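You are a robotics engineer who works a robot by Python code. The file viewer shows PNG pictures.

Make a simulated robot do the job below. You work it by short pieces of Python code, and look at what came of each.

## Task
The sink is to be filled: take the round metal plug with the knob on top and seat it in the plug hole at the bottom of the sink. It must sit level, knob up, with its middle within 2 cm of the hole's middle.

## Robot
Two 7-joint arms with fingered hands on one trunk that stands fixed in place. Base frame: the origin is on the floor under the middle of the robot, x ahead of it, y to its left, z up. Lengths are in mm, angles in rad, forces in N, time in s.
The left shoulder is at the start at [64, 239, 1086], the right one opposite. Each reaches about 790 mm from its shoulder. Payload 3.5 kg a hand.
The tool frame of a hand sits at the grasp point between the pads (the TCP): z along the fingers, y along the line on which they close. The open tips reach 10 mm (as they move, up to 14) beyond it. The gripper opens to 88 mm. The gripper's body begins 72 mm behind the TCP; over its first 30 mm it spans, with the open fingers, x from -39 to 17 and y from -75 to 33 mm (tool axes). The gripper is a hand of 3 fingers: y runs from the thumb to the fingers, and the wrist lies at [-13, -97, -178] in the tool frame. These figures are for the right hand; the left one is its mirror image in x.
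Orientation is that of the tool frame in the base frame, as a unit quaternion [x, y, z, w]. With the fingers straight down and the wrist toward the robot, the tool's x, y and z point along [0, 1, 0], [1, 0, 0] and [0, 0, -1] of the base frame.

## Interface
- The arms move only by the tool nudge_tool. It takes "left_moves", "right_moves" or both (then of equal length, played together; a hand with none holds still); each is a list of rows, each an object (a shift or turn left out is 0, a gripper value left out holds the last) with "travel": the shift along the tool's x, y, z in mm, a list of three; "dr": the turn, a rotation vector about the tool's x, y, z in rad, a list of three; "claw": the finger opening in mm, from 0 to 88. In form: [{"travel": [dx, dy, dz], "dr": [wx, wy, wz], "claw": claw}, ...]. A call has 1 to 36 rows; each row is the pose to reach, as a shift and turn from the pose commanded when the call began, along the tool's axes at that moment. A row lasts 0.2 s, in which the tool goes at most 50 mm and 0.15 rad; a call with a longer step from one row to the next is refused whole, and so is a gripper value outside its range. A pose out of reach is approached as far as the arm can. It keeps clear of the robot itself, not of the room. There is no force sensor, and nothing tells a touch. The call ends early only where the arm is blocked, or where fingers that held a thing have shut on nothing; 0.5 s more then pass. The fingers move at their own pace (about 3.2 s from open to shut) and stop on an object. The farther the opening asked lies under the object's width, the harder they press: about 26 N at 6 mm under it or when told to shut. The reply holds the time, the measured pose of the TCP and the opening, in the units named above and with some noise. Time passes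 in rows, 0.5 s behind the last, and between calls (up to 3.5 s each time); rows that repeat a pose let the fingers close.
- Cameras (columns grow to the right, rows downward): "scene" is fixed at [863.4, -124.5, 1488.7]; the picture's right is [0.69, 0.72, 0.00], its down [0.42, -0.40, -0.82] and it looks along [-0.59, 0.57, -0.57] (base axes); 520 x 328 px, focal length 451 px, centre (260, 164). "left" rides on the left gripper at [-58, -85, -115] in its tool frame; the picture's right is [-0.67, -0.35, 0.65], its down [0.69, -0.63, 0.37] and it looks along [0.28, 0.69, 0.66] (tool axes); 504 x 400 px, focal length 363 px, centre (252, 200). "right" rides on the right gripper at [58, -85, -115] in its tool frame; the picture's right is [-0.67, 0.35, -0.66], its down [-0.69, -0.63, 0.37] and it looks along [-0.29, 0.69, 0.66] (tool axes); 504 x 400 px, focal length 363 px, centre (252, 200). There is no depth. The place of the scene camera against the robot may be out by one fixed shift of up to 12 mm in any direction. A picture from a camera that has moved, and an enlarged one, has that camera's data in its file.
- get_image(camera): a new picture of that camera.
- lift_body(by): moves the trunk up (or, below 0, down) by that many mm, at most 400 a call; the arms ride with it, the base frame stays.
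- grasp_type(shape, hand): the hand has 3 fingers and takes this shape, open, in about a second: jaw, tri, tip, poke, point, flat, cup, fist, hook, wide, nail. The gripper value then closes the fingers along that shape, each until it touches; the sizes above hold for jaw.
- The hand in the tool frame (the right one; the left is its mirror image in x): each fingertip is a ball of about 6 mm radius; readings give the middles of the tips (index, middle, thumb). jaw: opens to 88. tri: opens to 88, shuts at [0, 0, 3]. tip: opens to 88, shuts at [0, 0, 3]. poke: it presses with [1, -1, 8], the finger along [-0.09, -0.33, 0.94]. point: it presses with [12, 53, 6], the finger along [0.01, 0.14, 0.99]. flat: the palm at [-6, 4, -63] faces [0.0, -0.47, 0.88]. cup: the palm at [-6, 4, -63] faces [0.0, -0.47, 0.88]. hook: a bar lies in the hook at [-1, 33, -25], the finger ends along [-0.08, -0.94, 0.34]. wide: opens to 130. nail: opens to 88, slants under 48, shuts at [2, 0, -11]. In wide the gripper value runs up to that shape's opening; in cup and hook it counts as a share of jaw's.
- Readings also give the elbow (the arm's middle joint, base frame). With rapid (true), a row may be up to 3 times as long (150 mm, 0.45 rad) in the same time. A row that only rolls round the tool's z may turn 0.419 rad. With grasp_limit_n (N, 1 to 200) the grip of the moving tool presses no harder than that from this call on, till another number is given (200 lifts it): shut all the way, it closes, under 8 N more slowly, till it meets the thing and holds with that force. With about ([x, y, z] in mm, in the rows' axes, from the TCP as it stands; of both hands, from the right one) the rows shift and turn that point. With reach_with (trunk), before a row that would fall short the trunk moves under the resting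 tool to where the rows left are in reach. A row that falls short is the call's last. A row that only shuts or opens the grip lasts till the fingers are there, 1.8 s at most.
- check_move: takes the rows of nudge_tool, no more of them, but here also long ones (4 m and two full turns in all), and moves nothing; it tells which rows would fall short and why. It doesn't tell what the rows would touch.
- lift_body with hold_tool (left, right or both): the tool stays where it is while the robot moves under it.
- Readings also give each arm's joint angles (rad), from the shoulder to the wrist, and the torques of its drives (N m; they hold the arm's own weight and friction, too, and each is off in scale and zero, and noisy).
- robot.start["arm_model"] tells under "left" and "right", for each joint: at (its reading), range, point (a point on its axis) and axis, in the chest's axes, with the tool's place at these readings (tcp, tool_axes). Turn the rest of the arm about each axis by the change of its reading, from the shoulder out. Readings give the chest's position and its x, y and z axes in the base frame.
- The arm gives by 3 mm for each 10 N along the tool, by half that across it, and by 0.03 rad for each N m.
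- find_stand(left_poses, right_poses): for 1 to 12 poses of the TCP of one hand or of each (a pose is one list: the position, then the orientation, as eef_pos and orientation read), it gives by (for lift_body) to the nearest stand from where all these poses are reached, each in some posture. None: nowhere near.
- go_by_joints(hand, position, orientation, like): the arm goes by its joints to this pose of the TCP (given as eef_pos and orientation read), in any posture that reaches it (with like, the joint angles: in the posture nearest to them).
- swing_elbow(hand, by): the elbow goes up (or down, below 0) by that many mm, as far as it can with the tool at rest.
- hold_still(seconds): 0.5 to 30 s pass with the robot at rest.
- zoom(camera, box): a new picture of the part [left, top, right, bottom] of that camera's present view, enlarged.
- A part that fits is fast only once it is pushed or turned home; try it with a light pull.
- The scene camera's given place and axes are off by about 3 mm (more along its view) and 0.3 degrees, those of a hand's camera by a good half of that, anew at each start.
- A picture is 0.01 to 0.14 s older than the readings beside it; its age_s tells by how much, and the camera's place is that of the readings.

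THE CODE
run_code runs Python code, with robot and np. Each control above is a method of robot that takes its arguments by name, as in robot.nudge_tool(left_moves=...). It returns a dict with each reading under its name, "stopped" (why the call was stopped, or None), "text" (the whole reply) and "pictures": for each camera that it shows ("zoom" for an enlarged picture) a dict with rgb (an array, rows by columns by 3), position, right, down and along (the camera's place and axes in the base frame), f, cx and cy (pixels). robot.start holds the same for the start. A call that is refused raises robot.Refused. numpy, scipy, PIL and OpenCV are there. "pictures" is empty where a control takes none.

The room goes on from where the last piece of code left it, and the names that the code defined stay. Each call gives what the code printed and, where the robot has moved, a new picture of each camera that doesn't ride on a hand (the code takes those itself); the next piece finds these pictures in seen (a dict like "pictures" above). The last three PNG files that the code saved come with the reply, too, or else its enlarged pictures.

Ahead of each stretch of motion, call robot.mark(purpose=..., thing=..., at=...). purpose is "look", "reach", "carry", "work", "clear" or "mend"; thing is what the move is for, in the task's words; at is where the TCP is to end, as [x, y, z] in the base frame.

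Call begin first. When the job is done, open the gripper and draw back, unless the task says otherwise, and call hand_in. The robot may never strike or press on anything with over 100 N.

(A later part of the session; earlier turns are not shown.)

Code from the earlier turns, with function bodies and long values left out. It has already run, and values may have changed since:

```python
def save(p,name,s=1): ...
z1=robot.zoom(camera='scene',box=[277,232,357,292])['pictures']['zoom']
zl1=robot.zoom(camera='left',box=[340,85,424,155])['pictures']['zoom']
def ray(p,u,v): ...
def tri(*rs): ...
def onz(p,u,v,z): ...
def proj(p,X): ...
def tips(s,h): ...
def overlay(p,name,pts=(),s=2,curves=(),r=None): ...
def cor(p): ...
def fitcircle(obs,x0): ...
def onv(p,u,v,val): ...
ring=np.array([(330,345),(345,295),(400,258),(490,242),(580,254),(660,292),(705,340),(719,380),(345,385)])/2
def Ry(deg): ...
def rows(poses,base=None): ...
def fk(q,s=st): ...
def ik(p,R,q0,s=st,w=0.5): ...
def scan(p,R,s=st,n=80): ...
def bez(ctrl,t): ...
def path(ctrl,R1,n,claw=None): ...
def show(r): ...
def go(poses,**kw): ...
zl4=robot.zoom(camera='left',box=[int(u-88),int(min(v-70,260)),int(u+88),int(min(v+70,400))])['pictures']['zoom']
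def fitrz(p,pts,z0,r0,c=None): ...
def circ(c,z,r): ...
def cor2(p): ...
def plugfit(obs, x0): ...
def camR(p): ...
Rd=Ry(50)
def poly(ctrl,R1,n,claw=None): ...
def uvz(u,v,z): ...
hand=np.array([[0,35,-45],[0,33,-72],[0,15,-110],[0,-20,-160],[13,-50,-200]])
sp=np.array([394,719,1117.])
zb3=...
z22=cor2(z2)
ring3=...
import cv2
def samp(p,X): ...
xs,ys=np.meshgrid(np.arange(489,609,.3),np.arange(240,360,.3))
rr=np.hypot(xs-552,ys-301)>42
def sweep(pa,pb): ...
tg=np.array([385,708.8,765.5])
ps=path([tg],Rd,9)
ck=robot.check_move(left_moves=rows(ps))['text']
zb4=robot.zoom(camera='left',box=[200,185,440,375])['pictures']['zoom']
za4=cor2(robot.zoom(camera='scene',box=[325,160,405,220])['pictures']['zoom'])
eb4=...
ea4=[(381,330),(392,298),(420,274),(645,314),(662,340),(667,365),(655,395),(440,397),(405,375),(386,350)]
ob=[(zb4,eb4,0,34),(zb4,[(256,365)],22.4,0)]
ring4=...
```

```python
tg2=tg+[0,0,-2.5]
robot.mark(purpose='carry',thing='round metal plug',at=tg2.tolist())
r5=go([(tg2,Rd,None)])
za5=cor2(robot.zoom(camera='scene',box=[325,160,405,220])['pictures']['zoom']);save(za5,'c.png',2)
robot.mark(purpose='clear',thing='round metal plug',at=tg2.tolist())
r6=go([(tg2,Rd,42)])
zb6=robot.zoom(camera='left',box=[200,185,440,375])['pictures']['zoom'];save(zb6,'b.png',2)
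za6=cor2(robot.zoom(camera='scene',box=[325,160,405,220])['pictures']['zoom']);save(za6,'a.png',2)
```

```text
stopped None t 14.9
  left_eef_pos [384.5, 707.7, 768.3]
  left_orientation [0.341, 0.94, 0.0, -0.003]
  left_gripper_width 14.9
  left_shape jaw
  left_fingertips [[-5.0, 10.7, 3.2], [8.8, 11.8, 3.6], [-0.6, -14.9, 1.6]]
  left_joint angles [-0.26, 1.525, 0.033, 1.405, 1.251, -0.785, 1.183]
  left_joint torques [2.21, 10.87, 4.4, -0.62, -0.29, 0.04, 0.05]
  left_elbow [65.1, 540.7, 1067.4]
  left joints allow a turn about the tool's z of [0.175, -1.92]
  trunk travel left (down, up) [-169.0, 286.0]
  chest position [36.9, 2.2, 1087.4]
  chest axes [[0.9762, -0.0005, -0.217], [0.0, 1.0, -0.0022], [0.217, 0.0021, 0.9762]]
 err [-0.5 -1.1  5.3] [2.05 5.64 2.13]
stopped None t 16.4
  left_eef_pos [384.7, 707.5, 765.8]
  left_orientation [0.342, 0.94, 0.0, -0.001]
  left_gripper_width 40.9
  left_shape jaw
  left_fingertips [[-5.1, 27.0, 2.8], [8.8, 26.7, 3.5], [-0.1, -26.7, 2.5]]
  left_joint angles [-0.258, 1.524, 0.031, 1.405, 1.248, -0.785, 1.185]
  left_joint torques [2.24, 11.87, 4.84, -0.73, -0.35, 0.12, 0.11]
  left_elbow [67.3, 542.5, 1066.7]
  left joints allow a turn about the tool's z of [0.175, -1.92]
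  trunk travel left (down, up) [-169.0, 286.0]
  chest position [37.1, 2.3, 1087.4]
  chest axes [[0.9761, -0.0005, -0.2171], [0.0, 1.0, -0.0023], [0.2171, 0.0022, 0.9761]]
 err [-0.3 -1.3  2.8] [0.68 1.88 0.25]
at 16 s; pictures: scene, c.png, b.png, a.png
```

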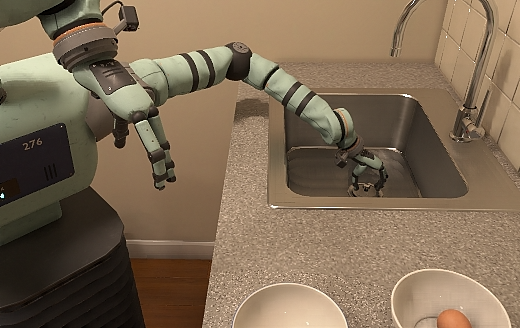

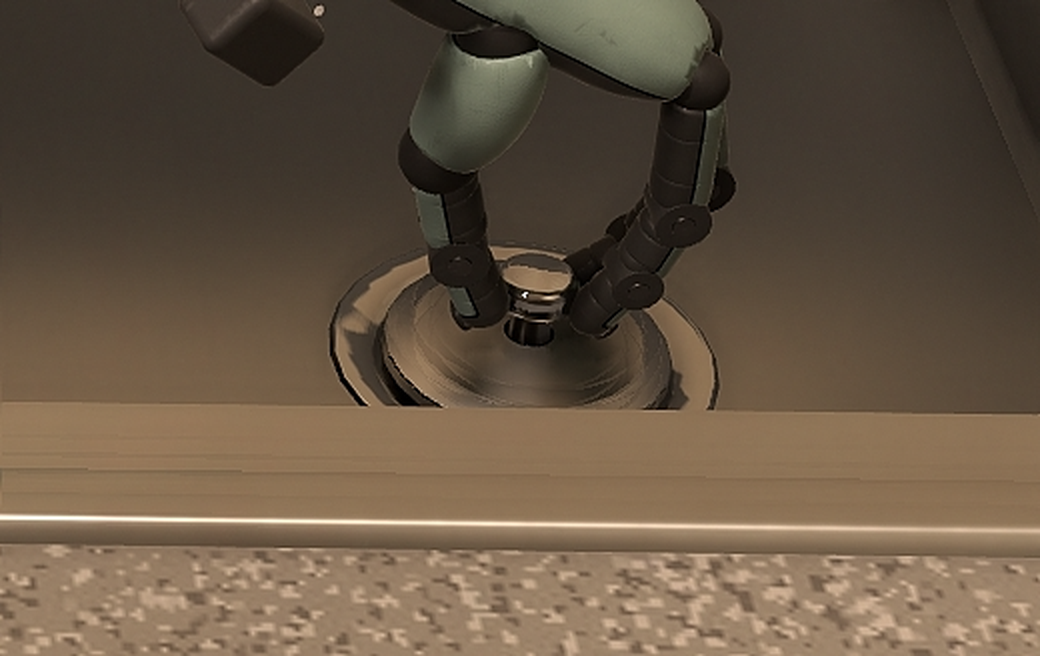

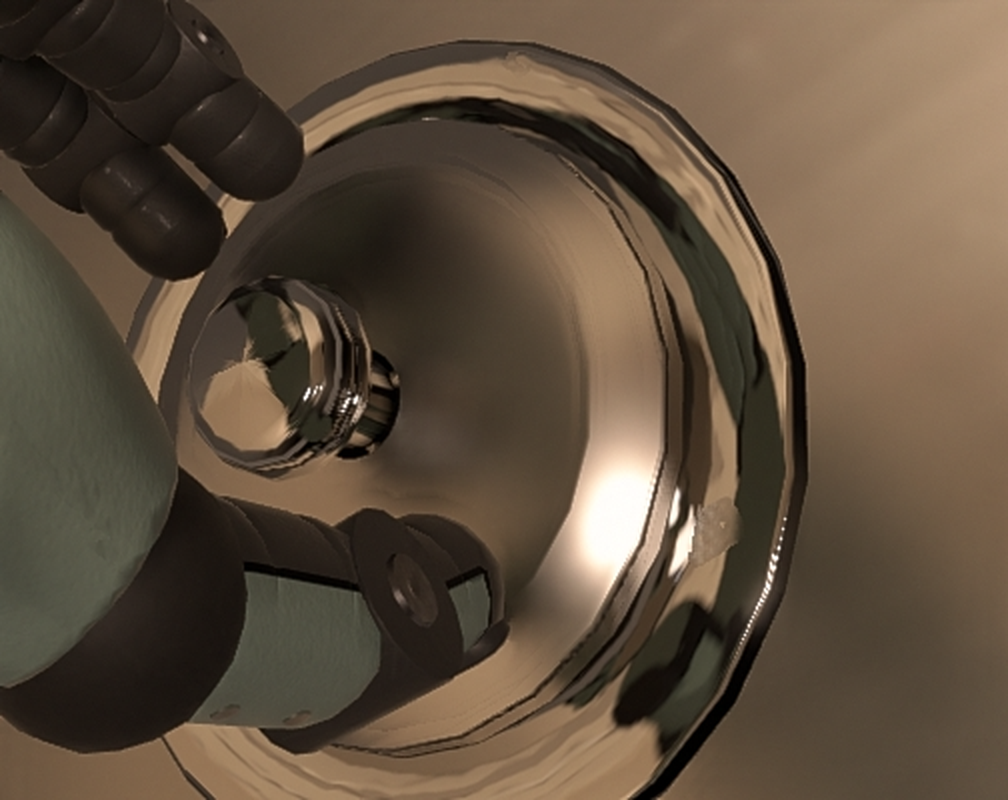

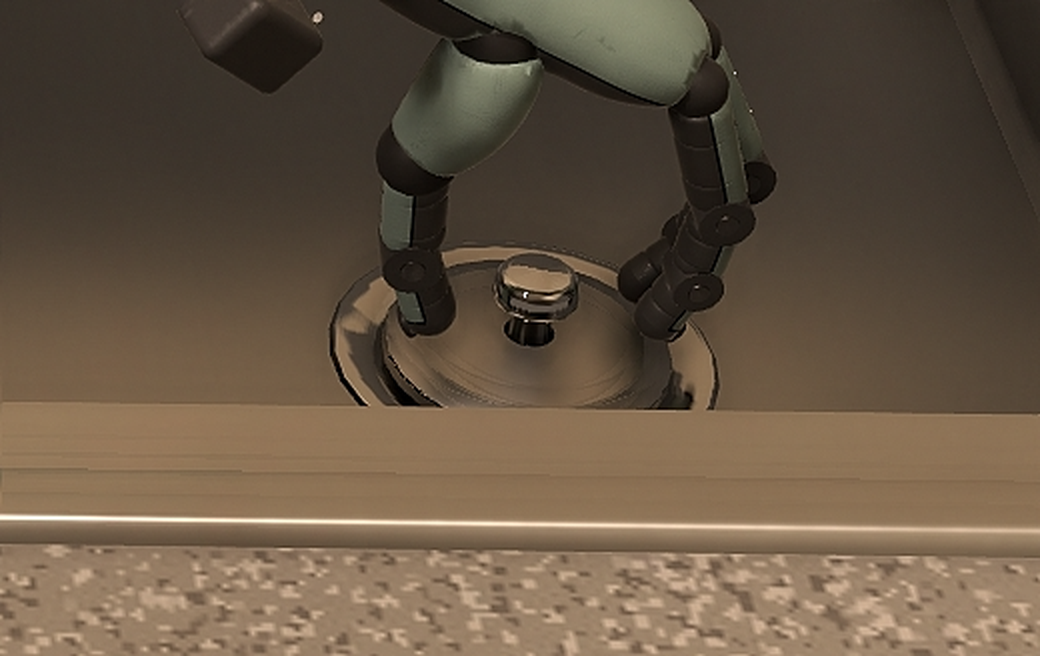

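```python
end=uvz(640,170,1030)
ps=path([tg2+[0,0,110],uvz(700,205,950),end],Ry(45),16,88)
hand2=np.vstack([hand,[[0,62,0],[0,60,-35]]])
print('spout',min(np.linalg.norm(p+hand2@R.T-sp,axis=1).min() for p,R,c in ps),max(np.linalg.norm(ps[i+1][0]-ps[i][0]) for i in range(len(ps)-1)))
ck=robot.check_move(left_moves=rows(ps))['text'];print(ck)
assert ck.startswith('every')
robot.mark(purpose='clear',thing='round metal plug',at=end.tolist())
r7=go(ps)
za7=cor2(robot.zoom(camera='scene',box=[325,160,405,220])['pictures']['zoom'])
Ap,e=tri(ray(zb6,245/2,360/2),ray(za6,537/2,271/2));print('apex',Ap,e)
eb6=[(310,157),(370,128),(435,118),(510,132),(570,168),(615,220),(645,275),(665,350),(665,450),(640,545),(595,625),(535,692),(460,738),(385,751),(170,370),(195,295)]
print(plugfit([(zb6,eb6,0,34),(zb6,[(245,360)],22.4,0),(za6,[(537,271)],22.4,0)],[382,710,745,0,0]))
overlay(za7,'a.png',[Ap],curves=[circ(Ap[:2],Ap[2]-22.4,34)])
L7=robot.get_image(camera='left')['pictures']['left'];save(L7,'L7.png',2)
```

```text
spout 93.85330844685538 30.41841850193031
every row is in reach
left fingertips at the last pose, as now bent (base frame): [[354.0, 587.0, 1030.0], [344.0, 597.0, 1030.0], [313.0, 553.0, 1031.0]]
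stopped None t 19.8
  left_eef_pos [333.3, 571.7, 1032.0]
  left_orientation [0.381, 0.924, -0.001, -0.001]
  left_gripper_width 86.4
  left_shape jaw
  left_fingertips [[-5.4, 49.4, 1.8], [9.0, 50.2, 3.5], [0.2, -49.6, 0.6]]
  left_joint angles [-0.848, 1.396, 1.395, 2.051, 1.852, -1.815, 1.468]
  left_joint torques [-0.73, 5.32, 5.09, -0.91, -0.32, -0.01, 0.13]
  left_elbow [-15.2, 532.0, 1119.1]
  left joints allow a turn about the tool's z of [1.571, -1.047]
  trunk travel left (down, up) [-169.0, 286.0]
  chest position [37.0, 2.7, 1088.6]
  chest axes [[0.9765, -0.0004, -0.2155], [0.0, 1.0, -0.0019], [0.2155, 0.0019, 0.9765]]
 err [ 0.96 -1.06  2.  ] [-1.08  2.61  3.2 ]
apex [382.03 710.36 765.1 ] [0.47882160087123604, 0.47882160087122977]
(array([381.72, 708.82, 743.55]), array([0.72, 1.34]), np.float64(0.5198319134835371))
at 20 s; pictures: scene, a.png, L7.png
```

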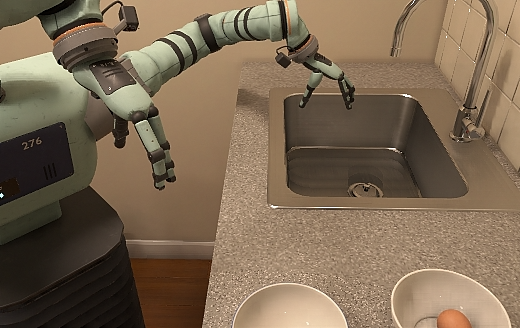

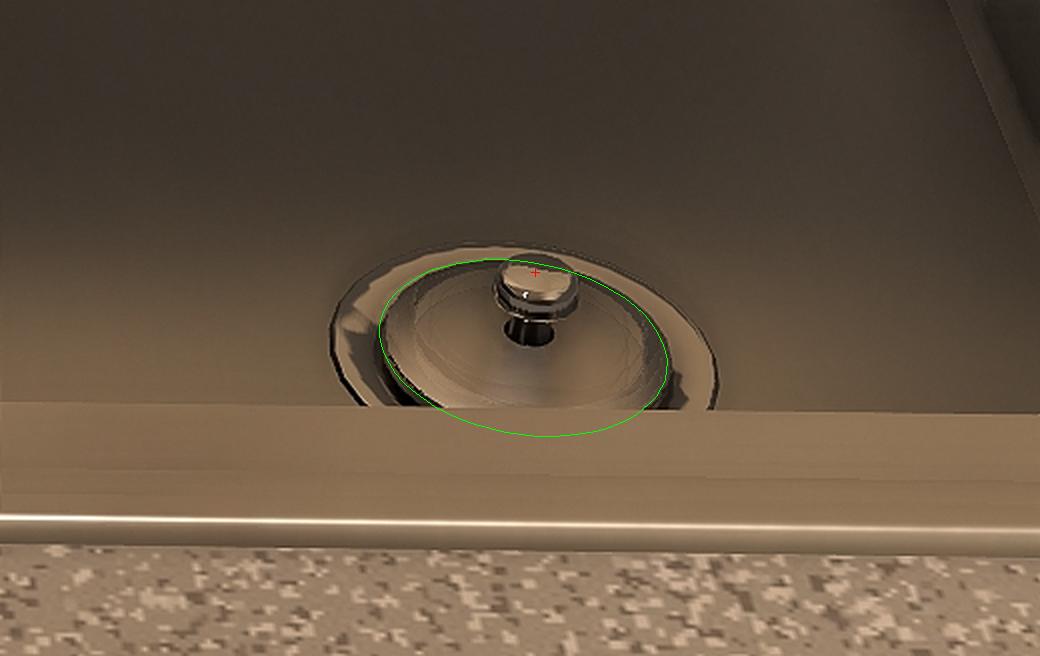

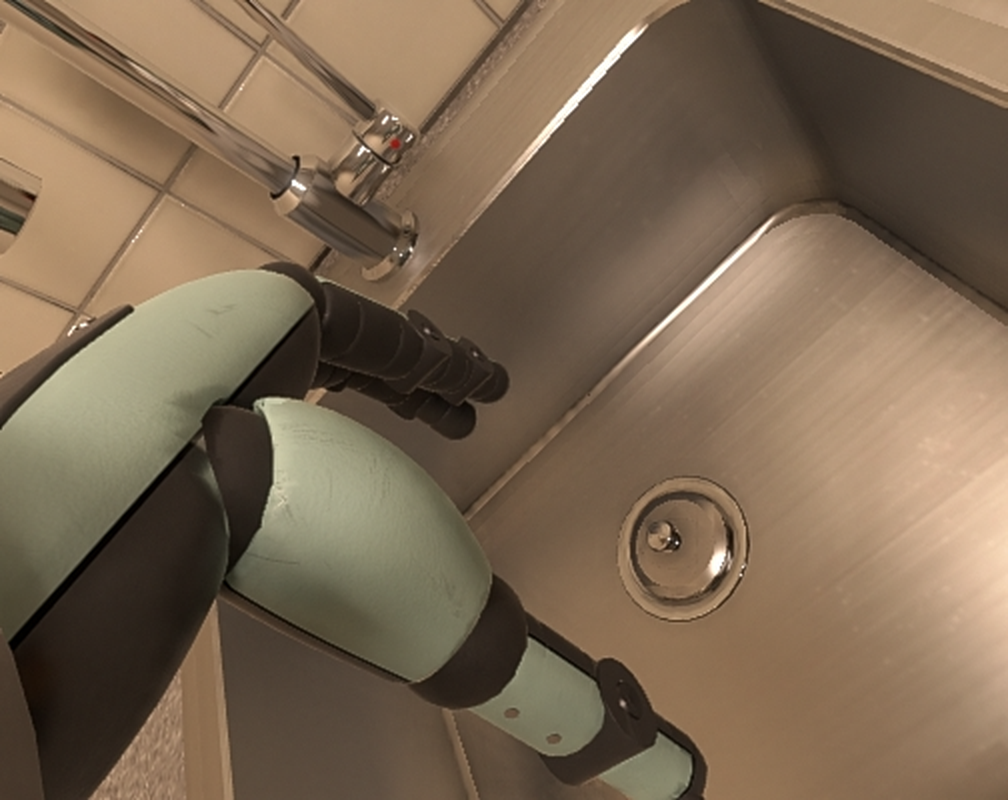

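Request:
hand_in()

```text
Handed in.
```

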